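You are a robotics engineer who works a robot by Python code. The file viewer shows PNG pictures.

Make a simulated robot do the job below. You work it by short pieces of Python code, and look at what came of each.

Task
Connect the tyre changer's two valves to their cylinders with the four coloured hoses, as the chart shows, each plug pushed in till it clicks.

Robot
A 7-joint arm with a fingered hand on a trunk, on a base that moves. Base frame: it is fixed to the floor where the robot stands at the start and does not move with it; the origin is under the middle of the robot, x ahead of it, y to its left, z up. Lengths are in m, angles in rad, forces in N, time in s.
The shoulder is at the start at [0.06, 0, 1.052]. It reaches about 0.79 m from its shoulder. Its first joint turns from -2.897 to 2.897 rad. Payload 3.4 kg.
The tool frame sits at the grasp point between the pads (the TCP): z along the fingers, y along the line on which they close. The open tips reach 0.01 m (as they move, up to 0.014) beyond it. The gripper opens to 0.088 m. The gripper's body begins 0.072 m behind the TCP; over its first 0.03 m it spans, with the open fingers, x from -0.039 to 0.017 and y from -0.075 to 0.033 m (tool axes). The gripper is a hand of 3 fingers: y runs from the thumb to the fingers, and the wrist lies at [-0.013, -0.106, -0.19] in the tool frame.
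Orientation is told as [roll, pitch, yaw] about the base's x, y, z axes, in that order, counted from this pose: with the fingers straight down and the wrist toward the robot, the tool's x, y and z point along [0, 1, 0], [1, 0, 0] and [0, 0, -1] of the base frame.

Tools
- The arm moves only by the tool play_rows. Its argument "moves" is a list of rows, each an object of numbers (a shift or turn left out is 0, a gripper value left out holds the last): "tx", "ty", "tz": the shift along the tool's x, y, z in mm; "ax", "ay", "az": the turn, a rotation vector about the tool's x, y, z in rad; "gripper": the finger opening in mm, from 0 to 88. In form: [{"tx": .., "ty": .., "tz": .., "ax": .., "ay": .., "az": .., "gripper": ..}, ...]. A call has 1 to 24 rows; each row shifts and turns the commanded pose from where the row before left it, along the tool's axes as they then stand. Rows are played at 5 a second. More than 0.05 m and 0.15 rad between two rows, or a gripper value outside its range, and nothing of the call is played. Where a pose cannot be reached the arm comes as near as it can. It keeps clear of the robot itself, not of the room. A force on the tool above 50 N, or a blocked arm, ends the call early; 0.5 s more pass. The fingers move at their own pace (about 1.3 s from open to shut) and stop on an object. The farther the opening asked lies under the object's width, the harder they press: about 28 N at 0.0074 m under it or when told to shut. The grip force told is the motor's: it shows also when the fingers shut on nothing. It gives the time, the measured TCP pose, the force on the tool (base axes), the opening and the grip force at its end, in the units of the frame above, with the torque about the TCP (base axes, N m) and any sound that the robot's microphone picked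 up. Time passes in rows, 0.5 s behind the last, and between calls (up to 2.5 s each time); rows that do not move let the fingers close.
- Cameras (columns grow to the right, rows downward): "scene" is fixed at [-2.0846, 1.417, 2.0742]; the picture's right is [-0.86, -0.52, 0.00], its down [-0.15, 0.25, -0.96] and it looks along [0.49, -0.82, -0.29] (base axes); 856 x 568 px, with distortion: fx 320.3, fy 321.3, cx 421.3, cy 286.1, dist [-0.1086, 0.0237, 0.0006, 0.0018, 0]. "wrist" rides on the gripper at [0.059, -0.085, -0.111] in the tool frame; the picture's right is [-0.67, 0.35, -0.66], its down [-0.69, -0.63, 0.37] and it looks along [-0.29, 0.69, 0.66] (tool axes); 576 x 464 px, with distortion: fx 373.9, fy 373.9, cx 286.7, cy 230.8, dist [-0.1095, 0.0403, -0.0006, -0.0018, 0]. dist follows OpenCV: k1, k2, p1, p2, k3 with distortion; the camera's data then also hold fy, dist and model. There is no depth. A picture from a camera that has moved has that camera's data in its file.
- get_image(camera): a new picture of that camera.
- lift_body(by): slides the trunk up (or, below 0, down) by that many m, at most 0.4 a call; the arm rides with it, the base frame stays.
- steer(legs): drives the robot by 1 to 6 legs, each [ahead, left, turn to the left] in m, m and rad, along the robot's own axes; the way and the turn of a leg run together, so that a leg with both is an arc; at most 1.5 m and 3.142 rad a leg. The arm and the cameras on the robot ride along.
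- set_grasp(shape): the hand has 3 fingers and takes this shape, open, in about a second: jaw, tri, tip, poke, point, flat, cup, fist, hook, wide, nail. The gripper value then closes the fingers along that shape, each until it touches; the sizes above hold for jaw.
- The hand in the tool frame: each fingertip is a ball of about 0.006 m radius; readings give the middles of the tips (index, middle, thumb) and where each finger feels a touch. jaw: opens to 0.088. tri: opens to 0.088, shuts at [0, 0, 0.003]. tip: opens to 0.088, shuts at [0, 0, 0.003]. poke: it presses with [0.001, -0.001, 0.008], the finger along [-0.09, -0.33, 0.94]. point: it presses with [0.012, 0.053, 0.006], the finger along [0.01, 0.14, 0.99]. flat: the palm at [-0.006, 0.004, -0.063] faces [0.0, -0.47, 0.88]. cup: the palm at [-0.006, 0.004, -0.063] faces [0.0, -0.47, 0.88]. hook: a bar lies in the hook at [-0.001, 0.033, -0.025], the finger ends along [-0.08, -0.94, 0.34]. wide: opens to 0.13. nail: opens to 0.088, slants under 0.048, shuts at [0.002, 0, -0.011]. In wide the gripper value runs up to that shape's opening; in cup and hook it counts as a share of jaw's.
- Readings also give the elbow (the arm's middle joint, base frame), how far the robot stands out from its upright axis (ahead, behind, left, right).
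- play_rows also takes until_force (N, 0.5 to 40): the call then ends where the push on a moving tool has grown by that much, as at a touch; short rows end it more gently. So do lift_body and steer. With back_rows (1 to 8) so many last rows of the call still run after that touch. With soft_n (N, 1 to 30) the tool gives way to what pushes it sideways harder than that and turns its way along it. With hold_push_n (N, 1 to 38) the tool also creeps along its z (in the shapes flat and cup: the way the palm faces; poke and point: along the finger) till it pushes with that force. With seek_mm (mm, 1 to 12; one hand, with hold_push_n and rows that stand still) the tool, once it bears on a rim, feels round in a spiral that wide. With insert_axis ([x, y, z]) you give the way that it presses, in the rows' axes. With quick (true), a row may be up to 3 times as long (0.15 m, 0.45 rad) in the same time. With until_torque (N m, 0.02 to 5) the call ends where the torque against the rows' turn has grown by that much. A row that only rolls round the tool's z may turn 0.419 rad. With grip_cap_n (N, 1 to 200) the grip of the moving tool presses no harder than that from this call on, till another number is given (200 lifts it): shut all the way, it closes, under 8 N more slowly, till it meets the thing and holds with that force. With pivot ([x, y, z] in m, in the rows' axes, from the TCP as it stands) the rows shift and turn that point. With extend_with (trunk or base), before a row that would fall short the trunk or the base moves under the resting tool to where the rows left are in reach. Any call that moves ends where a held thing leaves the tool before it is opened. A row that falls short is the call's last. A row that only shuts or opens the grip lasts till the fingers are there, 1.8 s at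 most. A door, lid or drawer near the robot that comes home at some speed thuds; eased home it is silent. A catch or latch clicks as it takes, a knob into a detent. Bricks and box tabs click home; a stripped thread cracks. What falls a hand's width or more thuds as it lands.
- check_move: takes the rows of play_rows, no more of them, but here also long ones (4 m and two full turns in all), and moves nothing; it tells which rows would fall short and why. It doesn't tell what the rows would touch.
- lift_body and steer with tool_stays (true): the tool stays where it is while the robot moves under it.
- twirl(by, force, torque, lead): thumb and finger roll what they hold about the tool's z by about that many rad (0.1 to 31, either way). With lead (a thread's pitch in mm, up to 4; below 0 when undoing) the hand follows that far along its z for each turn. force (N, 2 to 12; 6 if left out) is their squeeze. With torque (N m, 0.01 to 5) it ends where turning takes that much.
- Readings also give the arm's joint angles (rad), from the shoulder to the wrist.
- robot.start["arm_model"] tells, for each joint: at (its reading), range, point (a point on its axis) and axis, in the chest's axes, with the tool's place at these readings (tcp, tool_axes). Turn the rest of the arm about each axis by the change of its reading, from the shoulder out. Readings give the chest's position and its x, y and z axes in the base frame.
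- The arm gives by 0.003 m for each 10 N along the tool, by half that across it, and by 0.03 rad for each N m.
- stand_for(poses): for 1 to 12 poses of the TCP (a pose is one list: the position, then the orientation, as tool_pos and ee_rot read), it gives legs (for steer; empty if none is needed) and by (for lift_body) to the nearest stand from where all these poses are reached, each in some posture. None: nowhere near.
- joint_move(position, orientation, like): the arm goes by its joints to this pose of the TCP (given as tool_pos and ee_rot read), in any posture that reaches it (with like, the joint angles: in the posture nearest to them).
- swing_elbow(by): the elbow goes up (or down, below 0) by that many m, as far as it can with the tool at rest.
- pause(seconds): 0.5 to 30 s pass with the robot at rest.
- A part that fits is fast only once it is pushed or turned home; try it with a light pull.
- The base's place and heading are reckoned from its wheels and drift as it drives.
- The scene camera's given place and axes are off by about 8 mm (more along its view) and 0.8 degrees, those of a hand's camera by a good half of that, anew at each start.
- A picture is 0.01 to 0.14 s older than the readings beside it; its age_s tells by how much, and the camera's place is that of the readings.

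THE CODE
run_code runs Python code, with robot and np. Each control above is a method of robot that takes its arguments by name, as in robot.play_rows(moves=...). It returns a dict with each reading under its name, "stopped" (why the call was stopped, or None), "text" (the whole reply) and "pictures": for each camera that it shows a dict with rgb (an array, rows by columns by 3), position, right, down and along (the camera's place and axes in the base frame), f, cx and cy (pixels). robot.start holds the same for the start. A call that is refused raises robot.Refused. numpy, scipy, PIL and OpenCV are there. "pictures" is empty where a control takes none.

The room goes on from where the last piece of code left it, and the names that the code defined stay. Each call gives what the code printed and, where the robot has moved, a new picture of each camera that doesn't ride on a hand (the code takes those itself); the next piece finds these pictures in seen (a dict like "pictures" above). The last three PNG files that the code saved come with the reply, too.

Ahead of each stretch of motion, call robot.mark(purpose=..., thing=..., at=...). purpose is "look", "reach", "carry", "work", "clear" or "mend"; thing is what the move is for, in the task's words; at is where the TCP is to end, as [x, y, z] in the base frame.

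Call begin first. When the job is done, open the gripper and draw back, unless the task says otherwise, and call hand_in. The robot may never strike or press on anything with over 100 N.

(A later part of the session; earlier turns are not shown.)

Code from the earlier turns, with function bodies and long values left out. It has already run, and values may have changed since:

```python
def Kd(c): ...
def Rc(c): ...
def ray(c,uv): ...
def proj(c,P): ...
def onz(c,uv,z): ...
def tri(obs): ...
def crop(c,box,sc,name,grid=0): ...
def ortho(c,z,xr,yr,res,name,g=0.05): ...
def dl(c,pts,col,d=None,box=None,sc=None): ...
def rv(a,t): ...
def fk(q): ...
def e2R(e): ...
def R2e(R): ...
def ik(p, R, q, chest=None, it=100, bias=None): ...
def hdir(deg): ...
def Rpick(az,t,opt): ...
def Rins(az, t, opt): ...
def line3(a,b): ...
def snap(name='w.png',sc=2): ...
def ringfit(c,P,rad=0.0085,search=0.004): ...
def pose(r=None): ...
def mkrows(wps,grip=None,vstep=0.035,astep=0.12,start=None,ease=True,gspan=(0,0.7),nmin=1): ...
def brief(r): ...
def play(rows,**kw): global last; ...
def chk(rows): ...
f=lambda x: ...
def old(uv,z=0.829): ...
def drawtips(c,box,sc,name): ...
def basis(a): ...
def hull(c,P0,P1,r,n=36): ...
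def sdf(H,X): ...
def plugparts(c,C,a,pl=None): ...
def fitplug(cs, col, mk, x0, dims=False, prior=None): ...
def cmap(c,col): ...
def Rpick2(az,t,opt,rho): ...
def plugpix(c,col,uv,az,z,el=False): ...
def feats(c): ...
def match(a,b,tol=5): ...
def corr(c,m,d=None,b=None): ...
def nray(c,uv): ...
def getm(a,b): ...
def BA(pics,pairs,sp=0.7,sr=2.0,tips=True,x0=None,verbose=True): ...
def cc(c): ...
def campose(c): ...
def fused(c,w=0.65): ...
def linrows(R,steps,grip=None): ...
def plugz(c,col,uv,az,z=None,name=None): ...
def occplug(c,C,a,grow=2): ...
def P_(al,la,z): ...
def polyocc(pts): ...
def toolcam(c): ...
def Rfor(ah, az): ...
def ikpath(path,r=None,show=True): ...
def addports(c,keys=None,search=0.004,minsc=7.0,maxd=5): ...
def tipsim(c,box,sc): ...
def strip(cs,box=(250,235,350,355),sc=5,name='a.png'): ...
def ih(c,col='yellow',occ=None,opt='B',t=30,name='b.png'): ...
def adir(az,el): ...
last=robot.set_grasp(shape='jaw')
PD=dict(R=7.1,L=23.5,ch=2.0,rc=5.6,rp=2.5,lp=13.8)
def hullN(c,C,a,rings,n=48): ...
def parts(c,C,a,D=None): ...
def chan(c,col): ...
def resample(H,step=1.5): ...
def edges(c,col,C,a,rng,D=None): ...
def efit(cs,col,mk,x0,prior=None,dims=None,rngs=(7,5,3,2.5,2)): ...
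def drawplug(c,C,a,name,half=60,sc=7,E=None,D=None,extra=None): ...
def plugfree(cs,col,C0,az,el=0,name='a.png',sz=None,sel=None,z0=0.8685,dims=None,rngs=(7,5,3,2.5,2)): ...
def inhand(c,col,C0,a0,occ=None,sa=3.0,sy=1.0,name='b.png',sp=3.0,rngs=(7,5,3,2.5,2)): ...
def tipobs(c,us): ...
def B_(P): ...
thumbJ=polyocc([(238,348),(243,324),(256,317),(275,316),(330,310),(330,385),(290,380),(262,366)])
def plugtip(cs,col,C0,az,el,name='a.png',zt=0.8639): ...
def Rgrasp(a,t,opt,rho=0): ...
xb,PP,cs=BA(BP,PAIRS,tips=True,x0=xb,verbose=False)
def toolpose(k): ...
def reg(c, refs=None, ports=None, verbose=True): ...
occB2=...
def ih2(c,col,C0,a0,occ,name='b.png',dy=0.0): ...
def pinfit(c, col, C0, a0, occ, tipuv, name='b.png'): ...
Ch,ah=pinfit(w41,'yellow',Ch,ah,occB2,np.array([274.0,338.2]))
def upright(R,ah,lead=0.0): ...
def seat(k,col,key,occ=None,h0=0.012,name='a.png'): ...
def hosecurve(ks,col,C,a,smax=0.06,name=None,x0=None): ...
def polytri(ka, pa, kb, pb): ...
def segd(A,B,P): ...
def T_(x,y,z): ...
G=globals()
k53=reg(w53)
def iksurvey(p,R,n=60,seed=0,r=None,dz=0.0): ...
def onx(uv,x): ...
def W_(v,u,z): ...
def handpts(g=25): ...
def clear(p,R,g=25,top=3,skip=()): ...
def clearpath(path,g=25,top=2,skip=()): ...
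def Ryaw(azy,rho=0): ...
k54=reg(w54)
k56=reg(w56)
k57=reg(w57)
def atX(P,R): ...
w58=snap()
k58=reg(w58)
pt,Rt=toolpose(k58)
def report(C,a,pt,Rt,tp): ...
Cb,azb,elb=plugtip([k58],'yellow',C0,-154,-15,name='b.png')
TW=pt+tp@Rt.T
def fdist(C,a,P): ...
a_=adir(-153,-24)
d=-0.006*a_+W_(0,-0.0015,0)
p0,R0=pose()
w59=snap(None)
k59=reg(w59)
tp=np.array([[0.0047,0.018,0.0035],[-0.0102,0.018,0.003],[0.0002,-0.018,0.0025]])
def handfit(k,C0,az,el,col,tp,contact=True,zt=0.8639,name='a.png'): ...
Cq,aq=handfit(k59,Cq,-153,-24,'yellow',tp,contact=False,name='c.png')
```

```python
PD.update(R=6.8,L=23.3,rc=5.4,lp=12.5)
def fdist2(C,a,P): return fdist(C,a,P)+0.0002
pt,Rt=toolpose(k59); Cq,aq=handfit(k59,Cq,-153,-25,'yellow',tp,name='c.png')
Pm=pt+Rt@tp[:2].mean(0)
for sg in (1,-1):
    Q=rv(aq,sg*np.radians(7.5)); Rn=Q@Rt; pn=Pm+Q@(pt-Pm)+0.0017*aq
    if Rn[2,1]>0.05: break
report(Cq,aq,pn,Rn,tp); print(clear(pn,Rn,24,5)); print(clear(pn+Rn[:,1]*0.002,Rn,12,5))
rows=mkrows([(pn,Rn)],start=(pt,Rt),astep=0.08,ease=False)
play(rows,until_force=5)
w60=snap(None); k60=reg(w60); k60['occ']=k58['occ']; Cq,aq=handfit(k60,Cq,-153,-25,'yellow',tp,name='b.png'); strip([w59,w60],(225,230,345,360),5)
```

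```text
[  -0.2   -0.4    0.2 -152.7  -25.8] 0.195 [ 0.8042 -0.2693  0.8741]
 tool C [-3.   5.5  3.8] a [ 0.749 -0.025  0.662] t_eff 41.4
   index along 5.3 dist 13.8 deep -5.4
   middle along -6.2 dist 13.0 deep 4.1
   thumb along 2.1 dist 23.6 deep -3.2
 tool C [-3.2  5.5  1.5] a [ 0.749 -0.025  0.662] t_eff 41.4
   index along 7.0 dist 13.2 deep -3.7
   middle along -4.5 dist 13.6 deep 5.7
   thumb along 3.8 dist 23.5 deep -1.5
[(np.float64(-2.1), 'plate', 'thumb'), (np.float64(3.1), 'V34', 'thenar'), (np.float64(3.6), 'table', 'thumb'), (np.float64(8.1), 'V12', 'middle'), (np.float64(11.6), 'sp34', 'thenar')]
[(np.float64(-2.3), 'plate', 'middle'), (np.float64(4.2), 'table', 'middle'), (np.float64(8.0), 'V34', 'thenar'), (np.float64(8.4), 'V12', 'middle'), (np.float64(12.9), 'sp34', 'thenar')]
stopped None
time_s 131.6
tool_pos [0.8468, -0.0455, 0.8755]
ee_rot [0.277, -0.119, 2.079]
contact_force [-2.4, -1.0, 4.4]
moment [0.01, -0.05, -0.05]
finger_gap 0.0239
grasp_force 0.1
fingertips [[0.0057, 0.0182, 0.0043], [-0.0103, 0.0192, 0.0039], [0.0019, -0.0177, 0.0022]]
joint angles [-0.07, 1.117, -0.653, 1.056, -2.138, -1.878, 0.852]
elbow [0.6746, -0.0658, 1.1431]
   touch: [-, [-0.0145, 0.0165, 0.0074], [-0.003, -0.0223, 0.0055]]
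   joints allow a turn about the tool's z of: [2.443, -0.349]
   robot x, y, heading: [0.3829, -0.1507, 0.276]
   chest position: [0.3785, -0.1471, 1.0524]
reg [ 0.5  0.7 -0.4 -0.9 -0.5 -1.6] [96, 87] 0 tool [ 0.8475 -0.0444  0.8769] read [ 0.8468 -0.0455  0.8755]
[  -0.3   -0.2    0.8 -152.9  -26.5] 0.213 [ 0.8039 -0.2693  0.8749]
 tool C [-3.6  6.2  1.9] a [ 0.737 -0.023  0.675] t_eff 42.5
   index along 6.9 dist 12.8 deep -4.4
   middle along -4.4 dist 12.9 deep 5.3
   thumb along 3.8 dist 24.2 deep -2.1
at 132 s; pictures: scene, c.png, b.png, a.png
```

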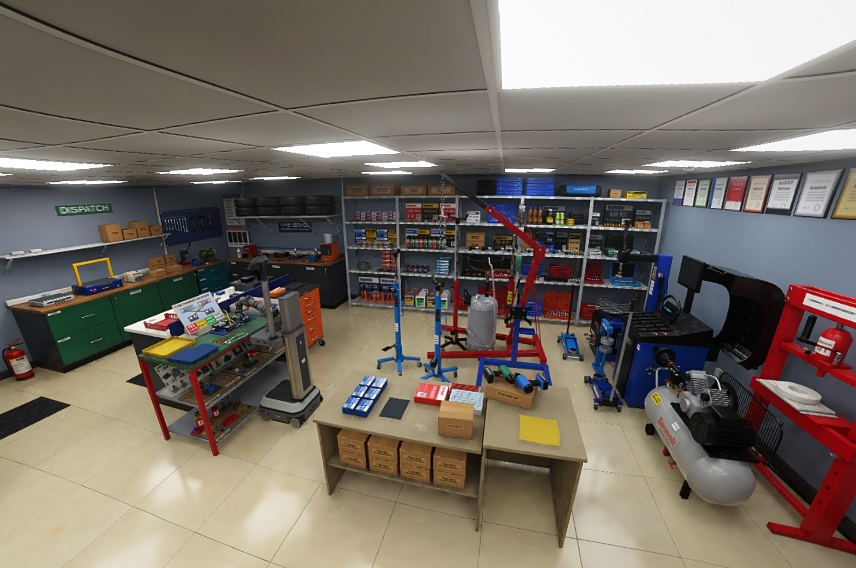

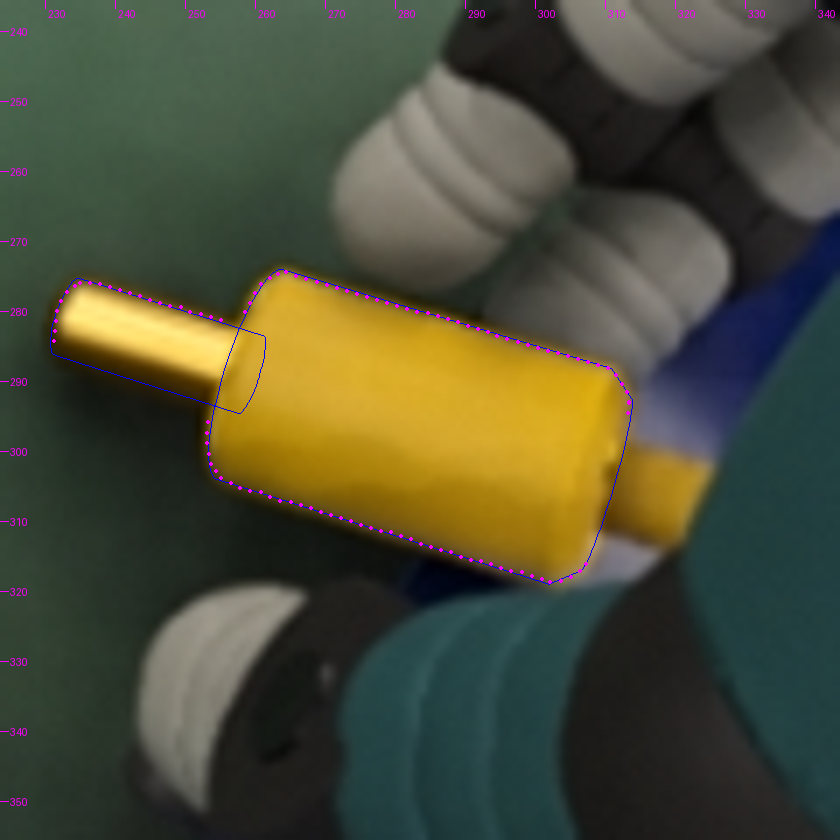

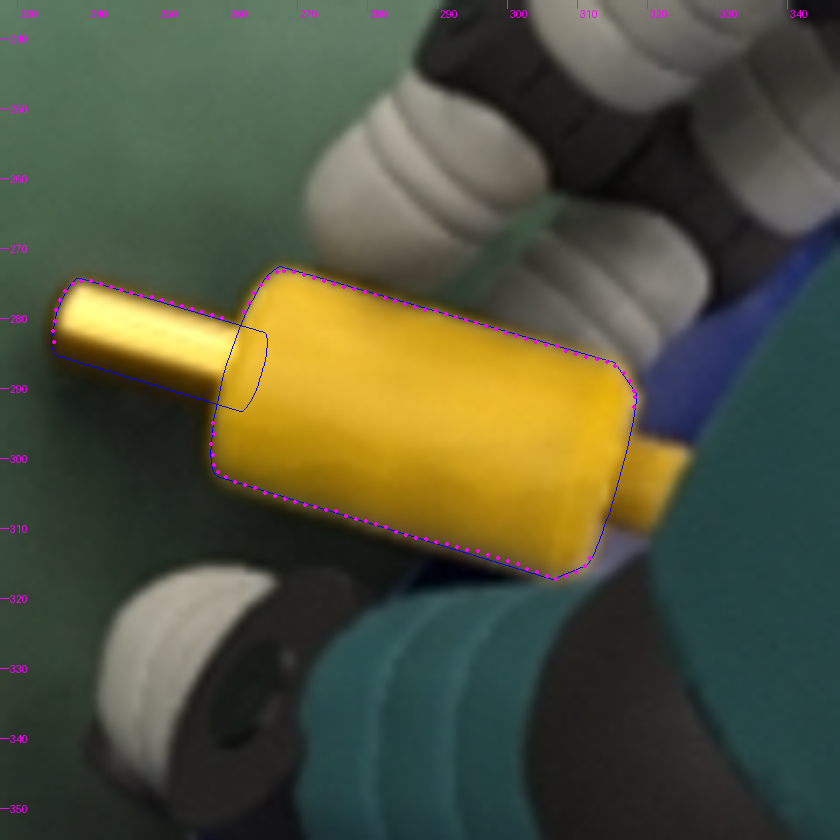

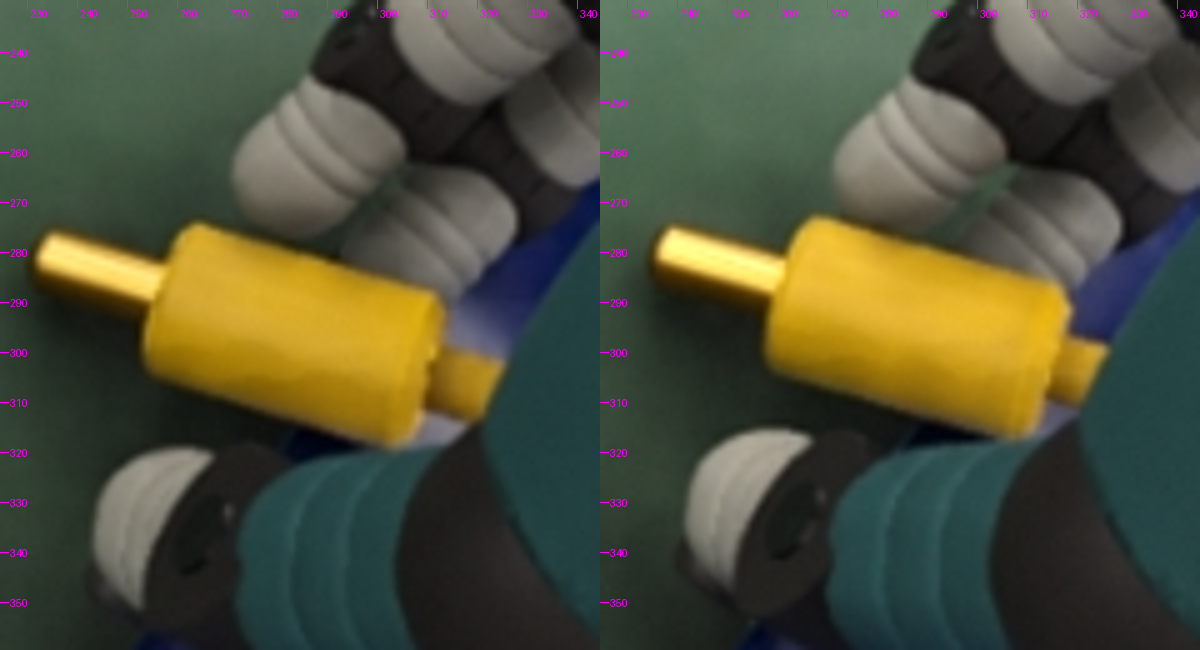

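```python
robot.mark(purpose='reach',thing='yellow hose plug',at=list(last['tool_pos']))
play([dict(ty=3.0,gripper=17.0),dict(gripper=0.0),dict()],grip_cap_n=22)
w61=snap(None)
p0,R0=pose()
robot.mark(purpose='carry',thing='yellow hose plug',at=(PP['C']+[0,0,0.04]).tolist())
play(linrows(R0,[W_(-0.001,0,0.004),W_(-0.001,0,0.008),W_(0,0,0.008)]),until_force=8)
w62=snap(None); strip([w60,w61,w62],(225,230,345,360),4)
```

```text
stopped None
time_s 133.0
tool_pos [0.8448, -0.0425, 0.8763]
ee_rot [0.278, -0.119, 2.081]
contact_force [-2.3, -1.3, 5.1]
moment [-0.01, 0.07, 0.02]
finger_gap 0.0118
grasp_force 22.0
fingertips [[0.0079, 0.0067, 0.0018], [-0.0101, 0.0125, 0.003], [0.0, -0.0078, -0.0002]]
joint angles [-0.082, 1.108, -0.653, 1.075, -2.14, -1.871, 0.848]
elbow [0.6749, -0.0656, 1.1436]
   mean force: [-1.92, -0.4, 3.14]
   touch: [[0.0052, 0.0064, 0.0057], [-0.0112, 0.0103, 0.0033], [-0.0003, -0.0046, 0.0015]]
   joints allow a turn about the tool's z of: [2.443, -0.349]
   robot x, y, heading: [0.3829, -0.1507, 0.276]
   chest position: [0.3784, -0.1471, 1.0524]
stopped stopped in row 3: the held thing left the tool; the commanded pose is now the measured one
time_s 134.6
tool_pos [0.8438, -0.0412, 0.8909]
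ee_rot [0.278, -0.119, 2.08]
contact_force [-1.1, 0.2, 0.2]
moment [0.02, 0.01, 0.0]
finger_gap 0.0031
grasp_force 7.0
fingertips [[0.0046, 0.0049, 0.0018], [-0.0099, 0.0026, 0.0015], [-0.0003, -0.0005, 0.0002]]
joint angles [-0.091, 1.072, -0.661, 1.089, -2.147, -1.89, 0.859]
elbow [0.6727, -0.0608, 1.153]
   joints allow a turn about the tool's z of: [2.443, -0.349]
   robot x, y, heading: [0.383, -0.1507, 0.276]
   chest position: [0.3791, -0.1469, 1.0524]
   stopped in row 3: the held thing left the tool; the commanded pose is now the measured one
at 135 s; pictures: scene, a.png
```

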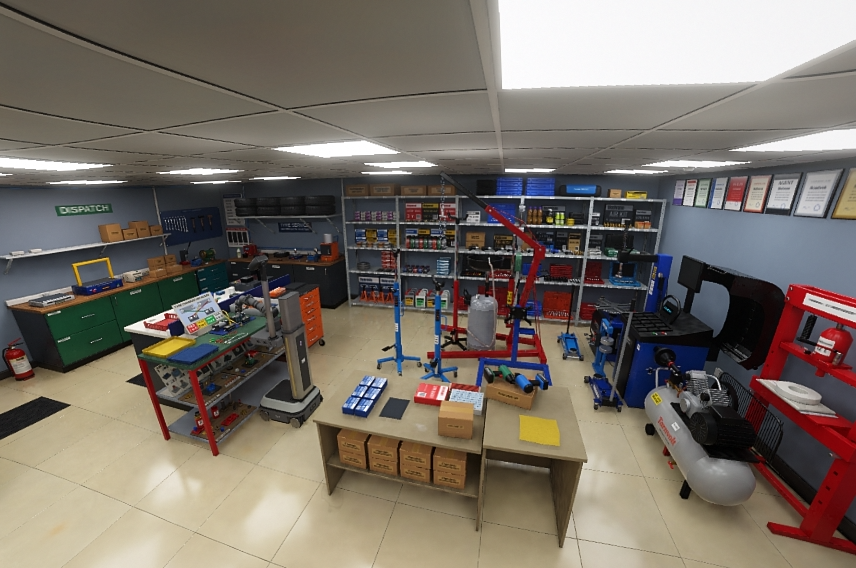

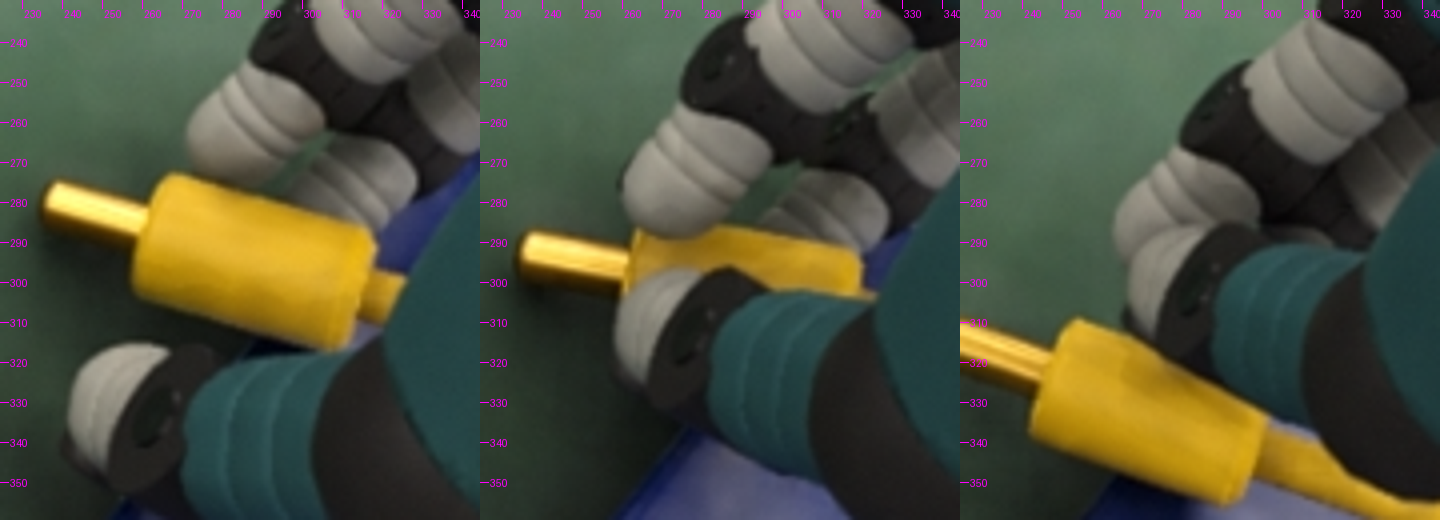

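```python
for i in range(5,63):
    cq=G.get('w%d'%i)
    if cq is None: continue
    r=cq['r']
    if r['grasp_force']>2 or i in (33,34,35,36,37):
        print(i,r['time_s'],r['shape'] if 'shape' in r else '',r['finger_gap'],r['grasp_force'],(np.array(r['fingertips'])*1e3).round(1).tolist(),[l for l in r['text'].split('\n') if l.startswith('touch')])
strip([G['w%d'%i] for i in (34,35,36,37)],(225,230,345,360),3,'a.png'); strip([G['w%d'%i] for i in (38,39,40,41)],(225,230,345,360),3,'b.png')
crop(w62,(0,0,576,464),2,'w.png',50)
```

```text
6 13.4 jaw 0.0043 28.5 [[3.7, -5.3, -3.5], [-7.4, 6.9, 3.2], [-4.4, 3.7, -2.9]] []
7 13.4 jaw 0.0043 28.5 [[3.7, -5.3, -3.5], [-7.4, 6.9, 3.2], [-4.4, 3.7, -2.9]] []
10 20.6 jaw 0.0103 8.3 [[5.1, 11.5, 3.0], [-9.0, 9.0, 2.8], [-0.6, -11.5, 2.1]] ['touch: [[0.0049, 0.0065, 0.003], [-0.0084, 0.0051, 0.0037], [0.0017, -0.0072, 0.0028]]']
16 33.7 nail 0.0097 3.2 [[2.9, 9.5, -9.0], [-7.5, -2.3, -45.9], [2.1, -13.0, -11.8]] ['touch: [[0.0031, 0.0051, -0.0094], -, [0.0029, -0.0088, -0.0116]]']
17 34.7 nail 0.0085 3.0 [[2.9, 9.5, -9.0], [-6.8, -3.0, -45.0], [2.4, -14.9, -11.7]] ['touch: [[0.0023, 0.0054, -0.0107], -, [0.0013, -0.0092, -0.0117]]']
18 34.7 nail 0.0085 3.0 [[2.9, 9.5, -9.0], [-6.8, -3.0, -45.0], [2.4, -14.9, -11.7]] ['touch: [[0.0023, 0.0054, -0.0107], -, [0.0013, -0.0092, -0.0117]]']
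19 36.6 nail 0.0085 3.2 [[2.9, 9.5, -9.0], [-6.8, -3.0, -45.0], [2.2, -14.2, -11.0]] ['touch: [[0.0022, 0.0051, -0.0113], -, [0.001, -0.0087, -0.0118]]']
20 37.4 nail 0.0077 5.4 [[2.9, 9.5, -9.0], [-7.6, -3.7, -47.8], [1.6, -13.1, -11.3]] ['touch: [[0.0024, 0.0054, -0.0108], -, [0.0022, -0.0089, -0.0138]]']
21 40.4 nail 0.0 8.6 [[5.3, 0.4, -11.5], [-7.1, -1.4, -50.1], [2.2, -7.1, -11.8]] ['touch: [-, [-0.0077, 0.0019, -0.0264], [0.0028, -0.0035, -0.0145]]']
22 40.4 nail 0.0 8.6 [[5.3, 0.4, -11.5], [-7.1, -1.4, -50.1], [2.2, -7.1, -11.8]] ['touch: [-, [-0.0077, 0.0019, -0.0264], [0.0028, -0.0035, -0.0145]]']
23 48.2 nail 0.0 7.4 [[5.6, 0.9, -10.7], [-7.0, -2.0, -48.9], [2.0, -6.7, -12.2]] ['touch: [-, [-0.007, -0.0023, -0.0287], -]']
28 59.4 jaw 0.0057 14.0 [[5.9, 8.7, 4.4], [-9.0, 8.7, 3.4], [-0.5, -11.2, 2.1]] ['touch: [[0.0064, 0.0075, 0.0062], [-0.0079, 0.0048, 0.0051], [-0.0003, -0.0077, 0.0029]]']
29 60.8 jaw 0.0061 9.6 [[5.2, 9.5, 4.6], [-9.7, 7.5, 2.8], [-0.4, -11.7, 2.6]] ['touch: [[0.0045, 0.0063, 0.0043], [-0.0077, 0.0038, 0.005], [0.0001, -0.0076, 0.0026]]']
30 63.3 jaw 0.0061 10.7 [[5.2, 9.5, 4.6], [-9.7, 7.5, 2.8], [-0.4, -11.7, 2.6]] ['touch: [[0.0052, 0.0064, 0.0041], [-0.0078, 0.0047, 0.0043], [0.0005, -0.0078, 0.0033]]']
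31 66.7 jaw 0.0002 5.8 [[4.8, 2.9, 4.3], [-8.8, 2.7, 3.5], [0.0, -6.1, 2.9]] []
32 66.7 jaw 0.0002 5.8 [[4.8, 2.9, 4.3], [-8.8, 2.7, 3.5], [0.0, -6.1, 2.9]] []
33 70.8 jaw 0.0252 0.1 [[5.3, 18.7, 2.8], [-9.2, 19.0, 3.1], [-0.2, -20.3, 3.0]] []
34 76.3 jaw 0.0252 0.1 [[5.3, 18.7, 2.8], [-9.2, 19.0, 3.1], [-0.2, -20.3, 3.0]] []
35 79.1 jaw 0.0252 0.0 [[5.3, 18.7, 2.8], [-9.2, 19.0, 3.1], [-0.2, -20.3, 3.0]] []
36 80.8 jaw 0.0252 0.0 [[5.3, 18.7, 2.8], [-9.2, 19.0, 3.1], [-0.2, -20.3, 3.0]] []
37 80.8 jaw 0.0252 0.0 [[5.3, 18.7, 2.8], [-9.2, 19.0, 3.1], [-0.2, -20.3, 3.0]] []
39 83.7 jaw 0.0133 22.4 [[3.8, 12.0, 3.1], [-8.9, 11.0, 1.9], [0.2, -7.0, 0.2]] ['touch: [[0.0028, 0.0093, 0.0014], [-0.0072, 0.0081, 0.0038], [-0.0002, -0.0041, 0.0011]]']
40 86.6 jaw 0.0117 21.8 [[2.7, 12.5, 2.5], [-8.9, 11.0, 1.9], [-0.1, -7.7, 1.6]] ['touch: [[0.0022, 0.0086, 0.0016], [-0.0077, 0.0077, 0.0039], [0.0012, -0.0042, 0.0011]]']
41 88.9 jaw 0.0117 22.0 [[2.7, 12.5, 2.5], [-8.9, 11.0, 1.9], [-0.1, -7.7, 1.6]] ['touch: [[0.0016, 0.0094, 0.002], [-0.0072, 0.0084, 0.0035], [-0.0007, -0.0043, 0.0016]]']
42 91.4 jaw 0.0116 21.5 [[2.7, 12.5, 2.5], [-9.1, 11.3, 2.6], [-0.8, -8.0, 1.3]] ['touch: [[0.0023, 0.0085, 0.0014], [-0.0072, 0.0082, 0.0036], [-0.0015, -0.0033, 0.0007]]']
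43 94.3 jaw 0.0125 22.0 [[7.9, 11.8, 3.6], [-9.8, 12.4, 2.2], [1.0, -5.4, 0.8]] ['touch: [[0.0072, 0.0096, 0.0012], [-0.0068, 0.0095, 0.006], [0.0005, -0.0027, 0.0006]]']
44 95.7 jaw 0.0117 21.6 [[5.4, 10.5, 2.8], [-10.6, 10.4, 2.2], [-0.5, -6.9, 1.0]] ['touch: [[0.0048, 0.0098, 0.0011], [-0.0073, 0.009, 0.0059], [-0.0013, -0.0037, 0.0015]]']
48 107.4 jaw 0.0001 19.8 [[4.7, 3.4, 4.3], [-9.1, -6.1, -0.6], [1.3, -7.4, 3.9]] []
49 107.4 jaw 0.0001 19.8 [[4.7, 3.4, 4.3], [-9.1, -6.1, -0.6], [1.3, -7.4, 3.9]] []
61 133.0 jaw 0.0118 22.0 [[7.9, 6.7, 1.8], [-10.1, 12.5, 3.0], [0.0, -7.8, -0.2]] ['touch: [[0.0052, 0.0064, 0.0057], [-0.0112, 0.0103, 0.0033], [-0.0003, -0.0046, 0.0015]]']
62 134.6 jaw 0.0031 7.0 [[4.6, 4.9, 1.8], [-9.9, 2.6, 1.5], [-0.3, -0.5, 0.2]] []
at 135 s; pictures: a.png, b.png, w.png
```

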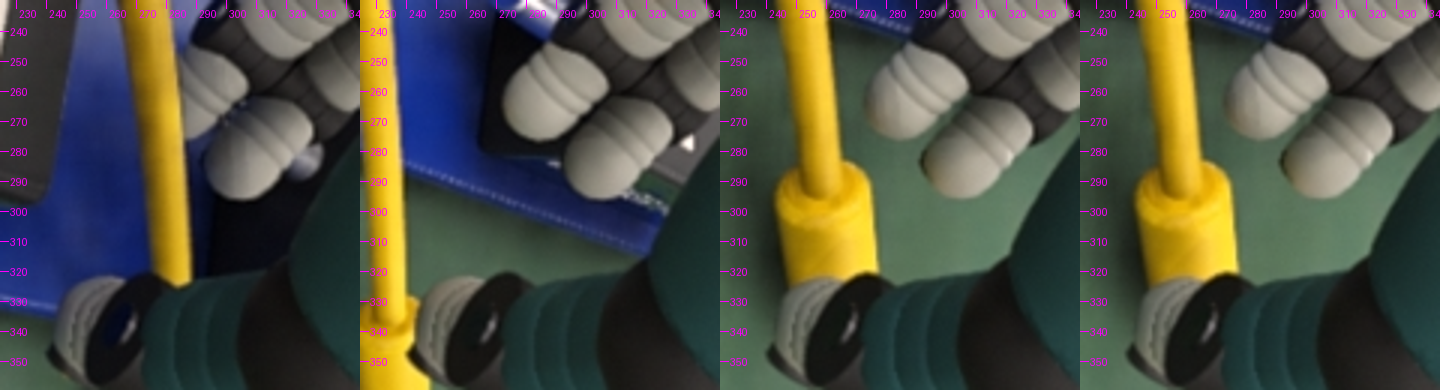

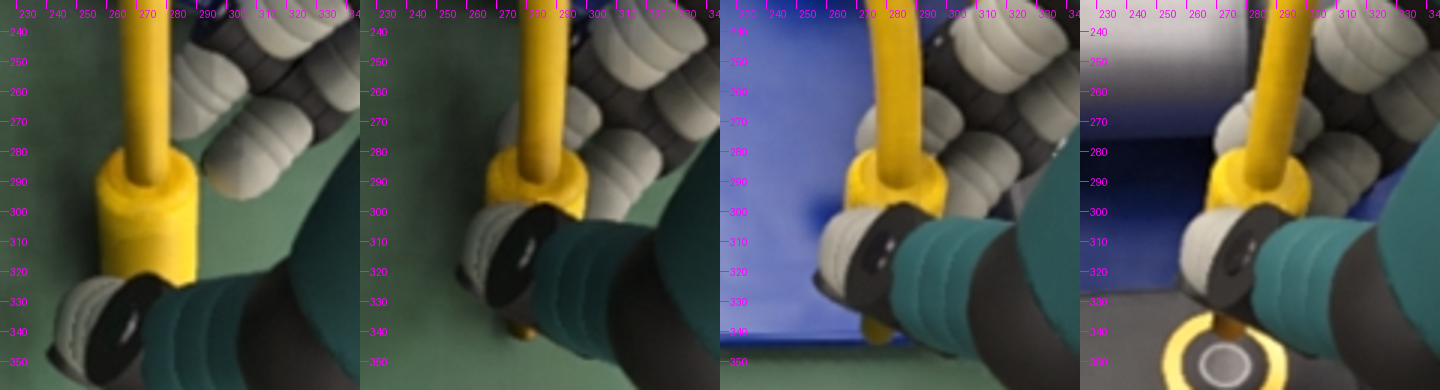

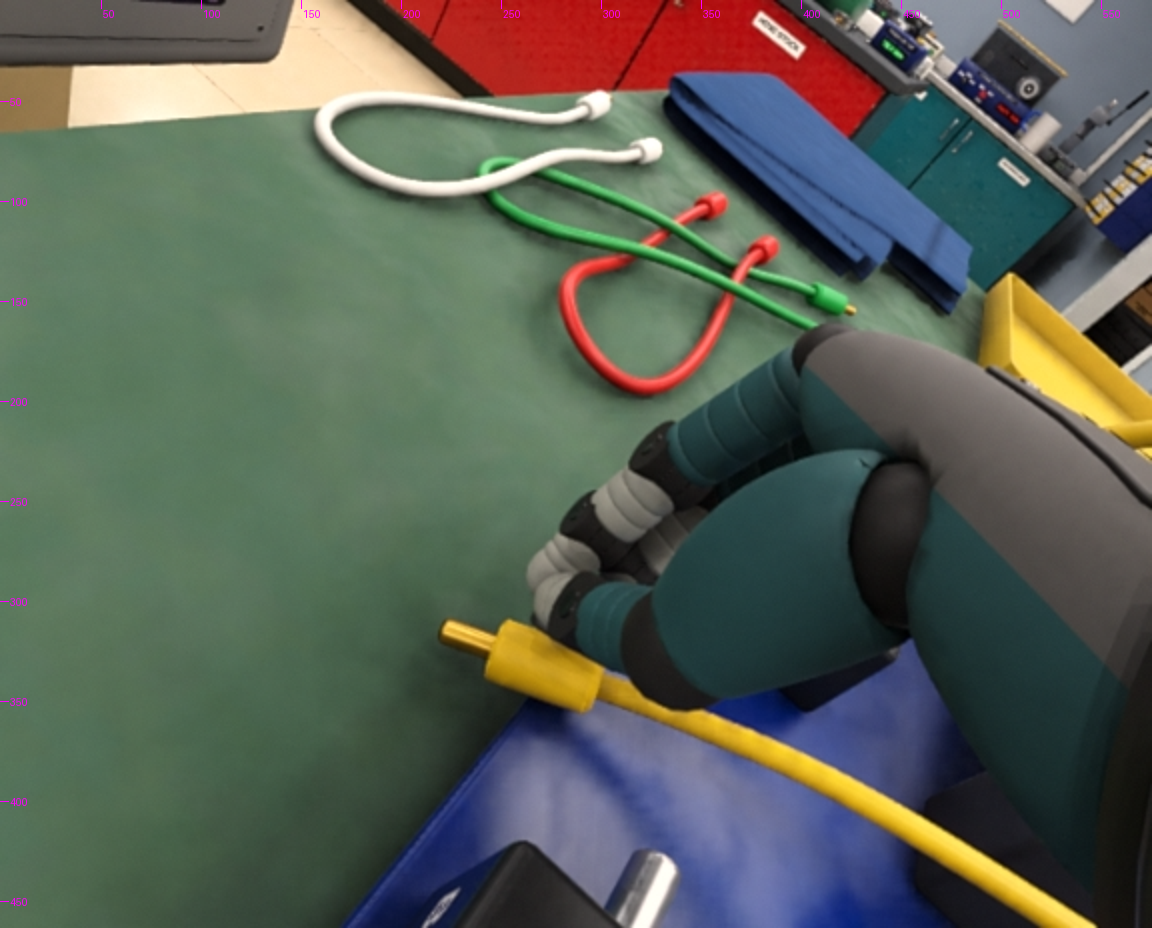

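```python
def plugtip(cs,col,C0,az,el,name='a.png',zt=0.8639):
    cs=cs if isinstance(cs,list) else [cs]
    mk=lambda x:[(C0+x[:3]*1e-3,adir(x[3],x[4]))]*len(cs)
    def pr(x): C,a=mk(x)[0]; return np.array([((C+a*LT)[2]-zt)/6e-4,(x[4]-el)/10])
    x,e=efit(cs,col,mk,[0,0,0,az,el],prior=pr); C,a=mk(x)[0]
    if name: drawplug(cs[-1],C,a,name,E=efit.E[-1])
    print('plug',C.round(4),B_(C),'az',x[3].round(1),'el',x[4].round(1),'err',round(e,3)); return C,x[3],x[4]
LT=0.0242
k62=reg(w62); k62['occ']=polyocc([(262,280),(268,312),(303,334),(312,339),(330,356),(360,356),(576,356),(576,200),(262,200)])
C1,az1,el1=plugtip([k62],'yellow',onz(k62,(272,333),0.874),-153,-24,name='b.png')
C2,az2,el2=plugfree([k62],'yellow',C1,az1,el1,name='a.png'); print(B_(C2),C2+LT*adir(az2,el2))
print(clear(*toolpose(k62),3,3))
for n in ('Ch','ah','Ci','ai'): print(n,G.get(n))
```

```text
reg [-0.6 -0.5 -0.   0.   0.8 -1.6] [232, 105, 106, 11] 0 tool [ 0.8442 -0.0406  0.8916] read [ 0.8438 -0.0412  0.8909]
plug [ 0.8517 -0.0393  0.8732] [ 0.8079 -0.2725  0.8732] az -152.2 el -22.0 err 0.244
plug [ 0.8521 -0.0409  0.8756] az -151.7 el -22.0 err 0.197 []
[ 0.8078 -0.2742  0.8756] [ 0.83238102 -0.05153646  0.8664955 ]
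[(np.float64(11.0), 'V12', 'middle'), (np.float64(12.7), 'plate', 'middle'), (np.float64(19.0), 'V34', 'thenar')]
Ch [-0.00498879  0.00273503  0.00638705]
ah [-7.07106781e-01 -1.83427876e-17  7.07106781e-01]
Ci None
ai None
at 135 s; pictures: b.png, a.png
```

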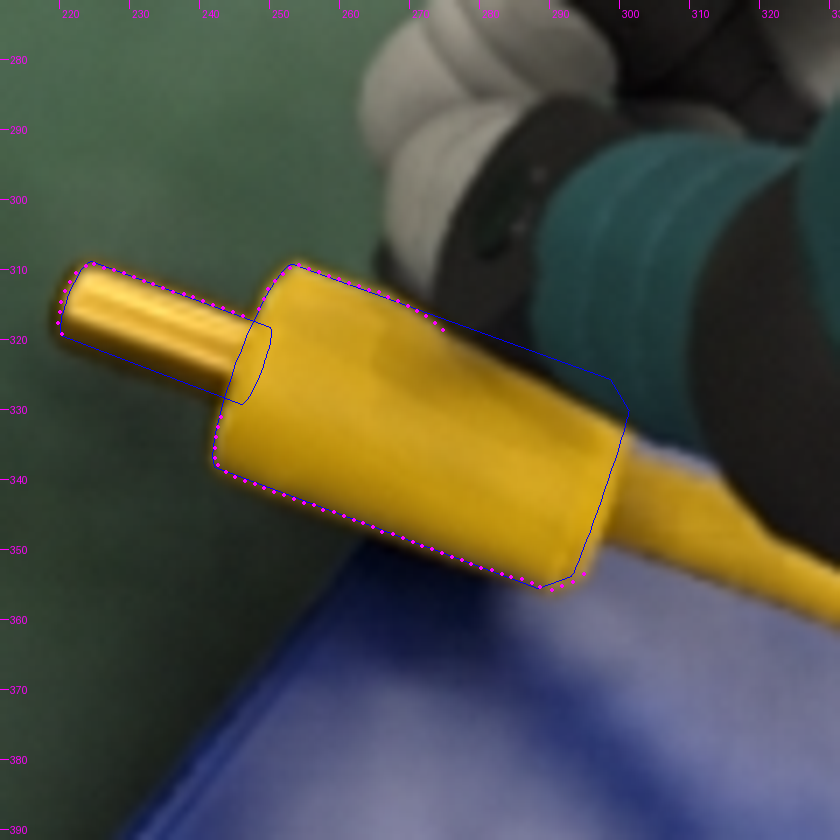

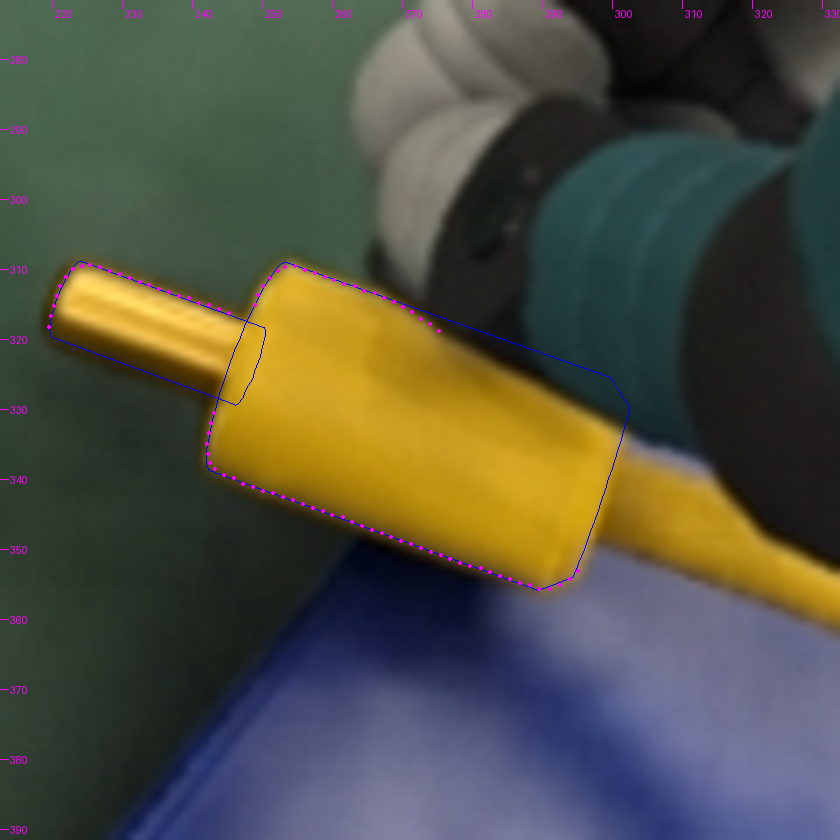

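```python
for kk in ([k56],[k57],[k56,k57]):
    plugtip(kk,'yellow',W_(0.7977,-0.2248,0.872),-167,-20,name=None)
    Cx,azx,elx=plugfree(kk,'yellow',W_(0.7977,-0.2248,0.872),-167,-20,name='a.png'); print('   ',B_(Cx),(Cx+LT*adir(azx,elx))[2].round(4))
Cx,azx,elx=plugfree([k53,k54],'yellow',W_(0.8434,-0.2424,0.8832),-139,-33,name='b.png'); print('   ',B_(Cx),(Cx+LT*adir(azx,elx))[2].round(4))
for i in (39,40,41,42):
    cq=G['w%d'%i]; Cx,ax_=ih2(cq,'yellow',Ch,np.array([-0.707,0,0.707]),occB2,name=None); print('   axis z at x=-1:',round((Cx[2]+(-0.001-Cx[0])/ax_[0]*ax_[2])*1e3,1))
```

```text
plug [0.8261 0.0022 0.8733] [ 0.7947 -0.2256  0.8733] az -169.2 el -22.7 err 0.228
plug [0.8245 0.0011 0.8755] az -165.1 el -8.6 err 0.249 []
    [ 0.7929 -0.2263  0.8755] 0.8719
plug [0.8273 0.0059 0.8717] [ 0.7969 -0.2224  0.8717] az -168.0 el -18.4 err 0.336
plug [0.827  0.0046 0.8736] az -166.6 el -16.5 err 0.277 []
    [ 0.7962 -0.2236  0.8736] 0.8667
plug [8.257e-01 7.000e-04 8.782e-01] [ 0.794  -0.2269  0.8782] az -173.9 el -35.7 err 0.425
plug [ 8.221e-01 -4.000e-04  8.784e-01] az -164.5 el -5.7 err 0.351 []
    [ 0.7901 -0.227   0.8784] 0.876
plug [ 8.771e-01 -6.000e-04  8.836e-01] az -141.3 el -30.2 err 0.294 []
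    [ 0.843  -0.2424  0.8836] 0.8714
inhand [-1.41 -0.06  0.81 -2.81 -0.95] 0.438 C [-0.0046  0.0029  0.0048] a [-0.694 -0.049  0.718] lean 45.9 tip [-0.0226  0.0016  0.0235]
   axis z at x=-1: 1.1
inhand [-0.43 -0.11  0.18 -4.91 -4.09] 0.473 C [-0.0048  0.0026  0.006 ] a [-0.653 -0.085  0.753] lean 49.1 tip [-0.0218  0.0004  0.0255]
   axis z at x=-1: 1.6
inhand [-1.09 -0.03  0.98 -1.07 -2.4 ] 0.317 C [-0.0049  0.0027  0.0049] a [-0.677 -0.019  0.736] lean 47.4 tip [-0.0225  0.0022  0.0241]
   axis z at x=-1: 0.7
inhand [-0.74 -0.01  0.88 -0.04 -5.25] 0.191 C [-0.0051  0.0026  0.0052] a [-0.64  -0.001  0.769] lean 50.2 tip [-0.0217  0.0026  0.0252]
   axis z at x=-1: 0.3
at 135 s; pictures: a.png, b.png
```

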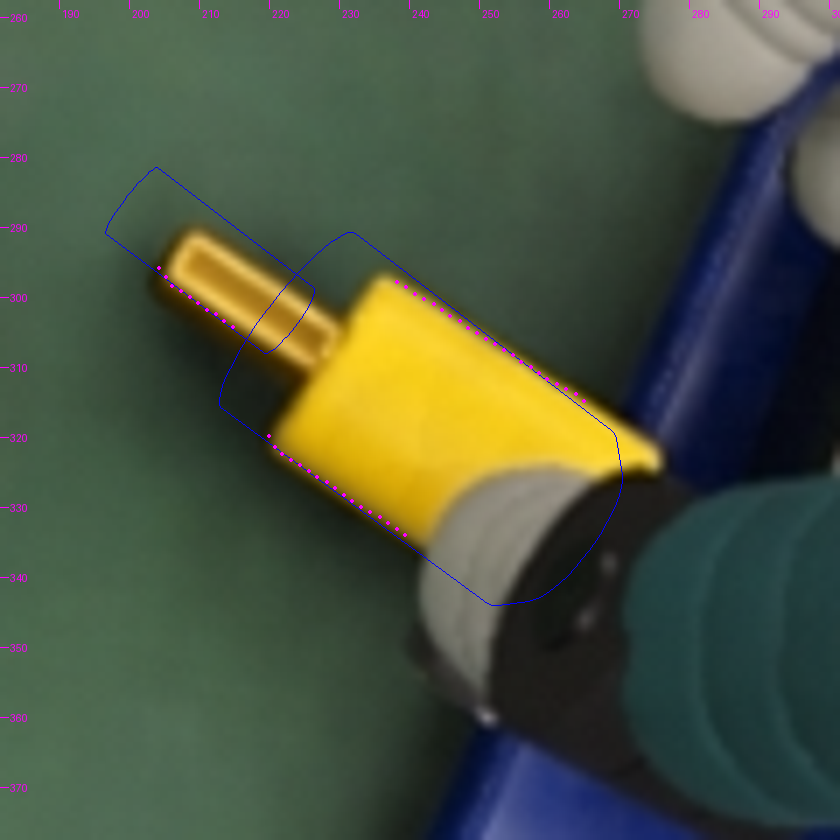

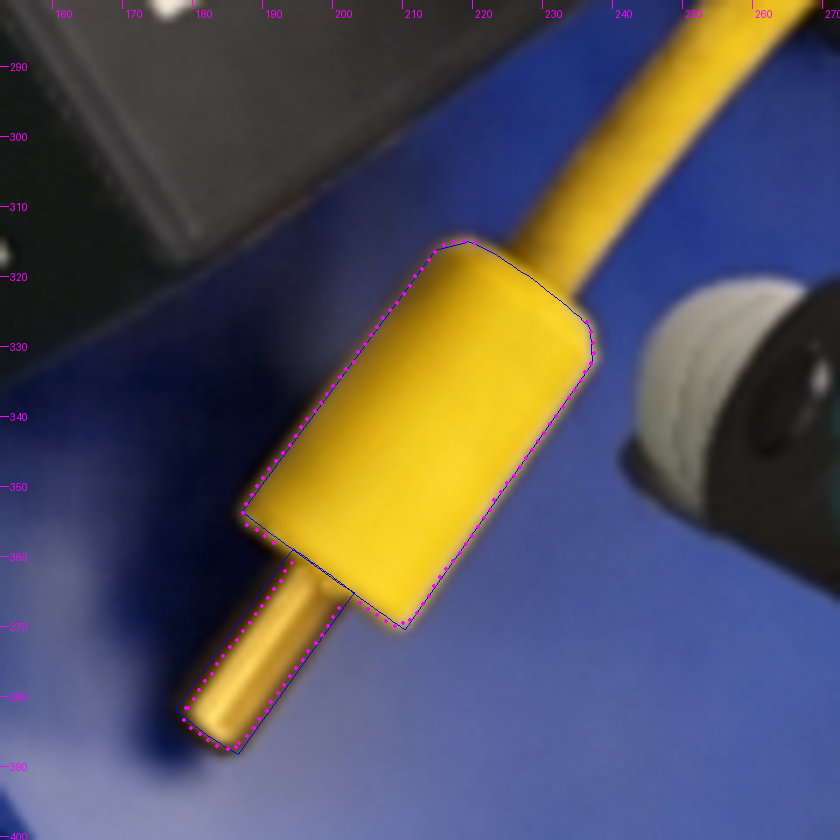

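```python
X0=np.array([-0.001,0,0.0013])
Cq=W_(0.8078,-0.2735,0.8748); aq=adir(-152,-24); Rq=Rpick(-152,14,'A'); hq=hdir(-152)
pA=atX(Cq-0.012*aq+[0,0,0.009],Rq); pB=atX(Cq-0.025*aq,Rq); pC=atX(Cq+0.018*hq-0.017*hq+[0,0,0.0065],Rq)
st=toolpose(k62)
rows=mkrows([(pA,Rq),(pB,Rq)],grip=19,start=st,vstep=0.008,astep=0.06,gspan=(0,1)); clearpath(mkrows.path,19,2)
rows=[dict(gripper=19.0)]+rows+[dict(gripper=8.0)]
r2=mkrows([(pC,Rq)],start=(pB,Rq),vstep=0.008); clearpath(mkrows.path,8,2)
robot.mark(purpose='mend',thing='yellow hose plug',at=pC.tolist())
play(rows+r2,until_force=4,grip_cap_n=3)
w63=snap(None); k63=reg(w63); strip([w62,w63],(195,230,345,370),4)
```

```text
[ 0.8034 -0.2719  0.8916] [(np.float64(7.4), 'V12', 'middle'), (np.float64(13.3), 'plate', 'middle')]
[ 0.809  -0.2719  0.8912] [(np.float64(4.5), 'V12', 'middle'), (np.float64(12.5), 'plate', 'middle')]
[ 0.8154 -0.2716  0.8905] [(np.float64(2.4), 'V12', 'middle'), (np.float64(11.2), 'plate', 'middle')]
[ 0.8216 -0.2708  0.8894] [(np.float64(0.9), 'V12', 'middle'), (np.float64(9.5), 'sp34', 'thumb')]
[ 0.8268 -0.2697  0.8876] [(np.float64(-0.7), 'V12', 'middle'), (np.float64(7.1), 'sp34', 'thumb')]
[ 0.8295 -0.2689  0.8865] [(np.float64(-1.5), 'V12', 'middle'), (np.float64(6.6), 'sp34', 'thumb')]
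[ 0.8272 -0.2694  0.8861] [(np.float64(1.2), 'V12', 'middle'), (np.float64(6.6), 'plate', 'middle')]
[ 0.8229 -0.2703  0.8854] [(np.float64(2.1), 'V12', 'middle'), (np.float64(5.9), 'plate', 'middle')]
[ 0.8178 -0.2714  0.8846] [(np.float64(3.2), 'V12', 'middle'), (np.float64(5.1), 'plate', 'middle')]
[ 0.8128 -0.2724  0.8838] [(np.float64(4.2), 'V12', 'middle'), (np.float64(4.3), 'plate', 'middle')]
[ 0.8085 -0.2734  0.8832] [(np.float64(3.6), 'plate', 'middle'), (np.float64(5.3), 'V12', 'middle')]
[ 0.8062 -0.2738  0.8828] [(np.float64(3.3), 'plate', 'middle'), (np.float64(6.2), 'V12', 'middle')]
stopped None
time_s 139.9
tool_pos [0.8482, -0.043, 0.8817]
ee_rot [0.241, 0.001, 2.066]
contact_force [0.9, -1.1, 0.5]
moment [-0.02, -0.03, -0.03]
finger_gap 0.0075
grasp_force 0.1
fingertips [[0.005, 0.0104, 0.0034], [-0.0093, 0.0096, 0.0028], [0.0001, -0.0103, 0.0038]]
joint angles [-0.164, 1.03, -0.707, 1.176, -2.175, -1.768, 0.85]
elbow [0.6601, -0.0493, 1.1662]
   joints allow a turn about the tool's z of: [2.269, -0.524]
   robot x, y, heading: [0.3829, -0.1507, 0.276]
   chest position: [0.3791, -0.1469, 1.0523]
reg [ 1.9  0.6 -0.8  0.7  0.9 -1.3] [131, 133, 109, 110] 0 tool [ 0.8499 -0.0421  0.8829] read [ 0.8482 -0.043   0.8817]
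at 140 s; pictures: scene, a.png
```

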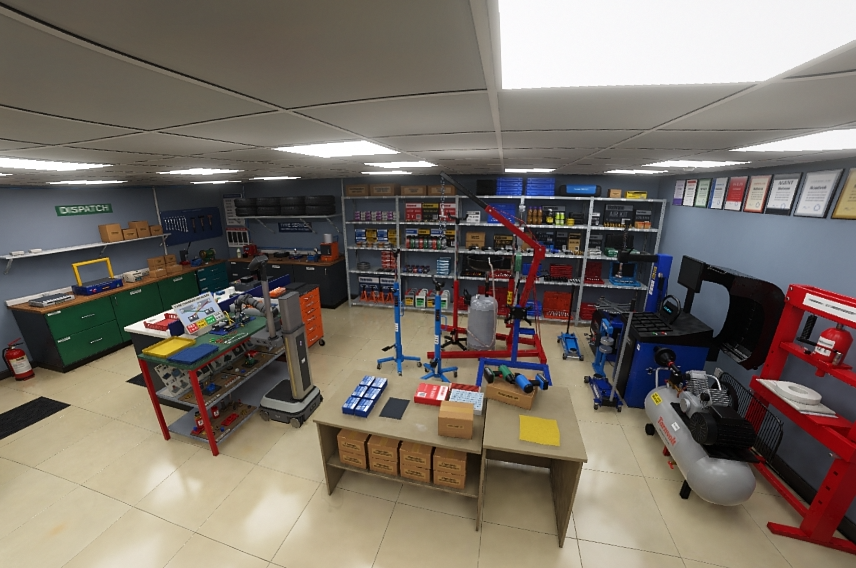

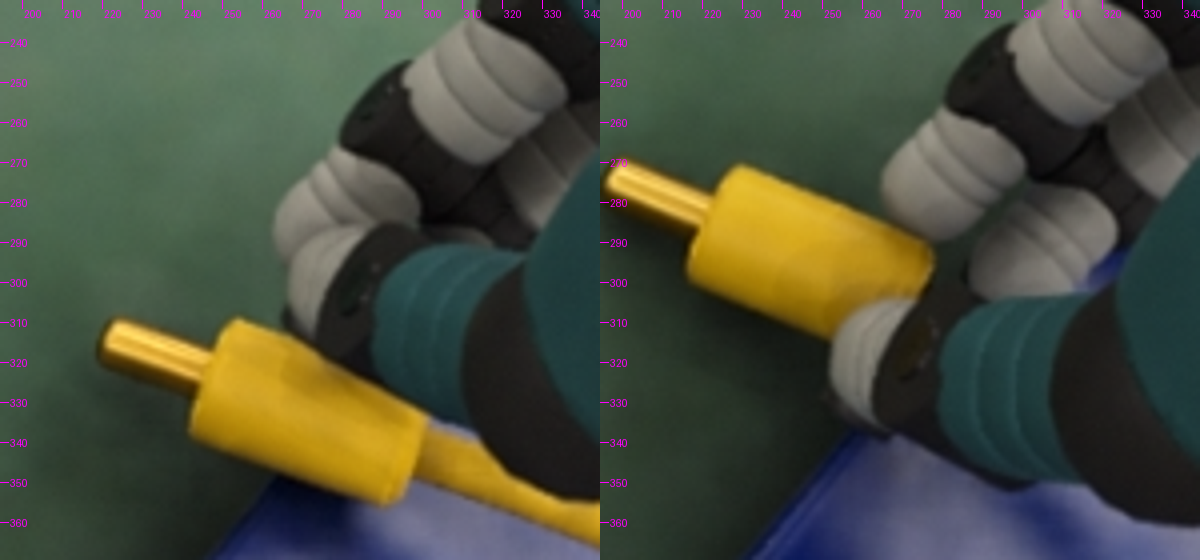

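```python
robot.mark(purpose='reach',thing='yellow hose plug',at=W_(0.791,-0.277,0.875).tolist())
p0,R0=pose()
play([dict(gripper=24.0)]+linrows(R0,[0.007*hq+[0,0,-0.001]]),until_force=4)
w64=snap(None); k64=reg(w64); k64['occ']=thumbJ
C1,az1,el1=plugtip([k64],'yellow',W_(0.793,-0.277,0.872),-152,-20,name='b.png'); report(C1,adir(az1,el1),*toolpose(k64),tp)
C2,az2,el2=plugfree([k64],'yellow',C1,az1,el1,name='a.png'); print(B_(C2),C2+LT*adir(az2,el2)); report(C2,adir(az2,el2),*toolpose(k64),tp)
```

```text
stopped None
time_s 141.4
tool_pos [0.8436, -0.0464, 0.8811]
ee_rot [0.241, 0.001, 2.064]
contact_force [-0.1, -0.9, 0.7]
moment [0.01, 0.02, 0.02]
finger_gap 0.0222
grasp_force 0.0
fingertips [[0.0046, 0.0172, 0.0033], [-0.0089, 0.0182, 0.0035], [0.0008, -0.0183, 0.0029]]
joint angles [-0.175, 1.011, -0.714, 1.225, -2.183, -1.752, 0.826]
elbow [0.6584, -0.0527, 1.1699]
   joints allow a turn about the tool's z of: [2.443, -0.698]
   robot x, y, heading: [0.3829, -0.1507, 0.276]
   chest position: [0.379, -0.1469, 1.0523]
reg [ 0.3  1.   0.  -0.1 -0.3 -2.8] [114, 119, 118, 114] 0 tool [ 0.844  -0.0455  0.8818] read [ 0.8436 -0.0464  0.8811]
plug [ 0.8416 -0.0414  0.8724] [ 0.7976 -0.2718  0.8724] az -152.6 el -20.8 err 0.127
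 tool C [-2.   4.7  9.2] a [0.823 0.012 0.568] t_eff 34.6
   index along 2.4 dist 15.7 deep -8.5
   middle along -10.1 dist 13.4 deep -0.4
   thumb along -2.3 dist 23.7 deep -6.8
plug [ 0.8415 -0.0412  0.8721] az -152.8 el -21.1 err 0.111 []
[ 0.7975 -0.2716  0.8721] [ 0.82141719 -0.05156415  0.8634311 ]
 tool C [-2.1  4.9  9.5] a [0.821 0.015 0.571] t_eff 34.8
   index along 2.3 dist 15.7 deep -8.8
   middle along -10.2 dist 13.3 deep -0.7
   thumb along -2.5 dist 23.9 deep -7.0
at 141 s; pictures: scene, b.png, a.png
```

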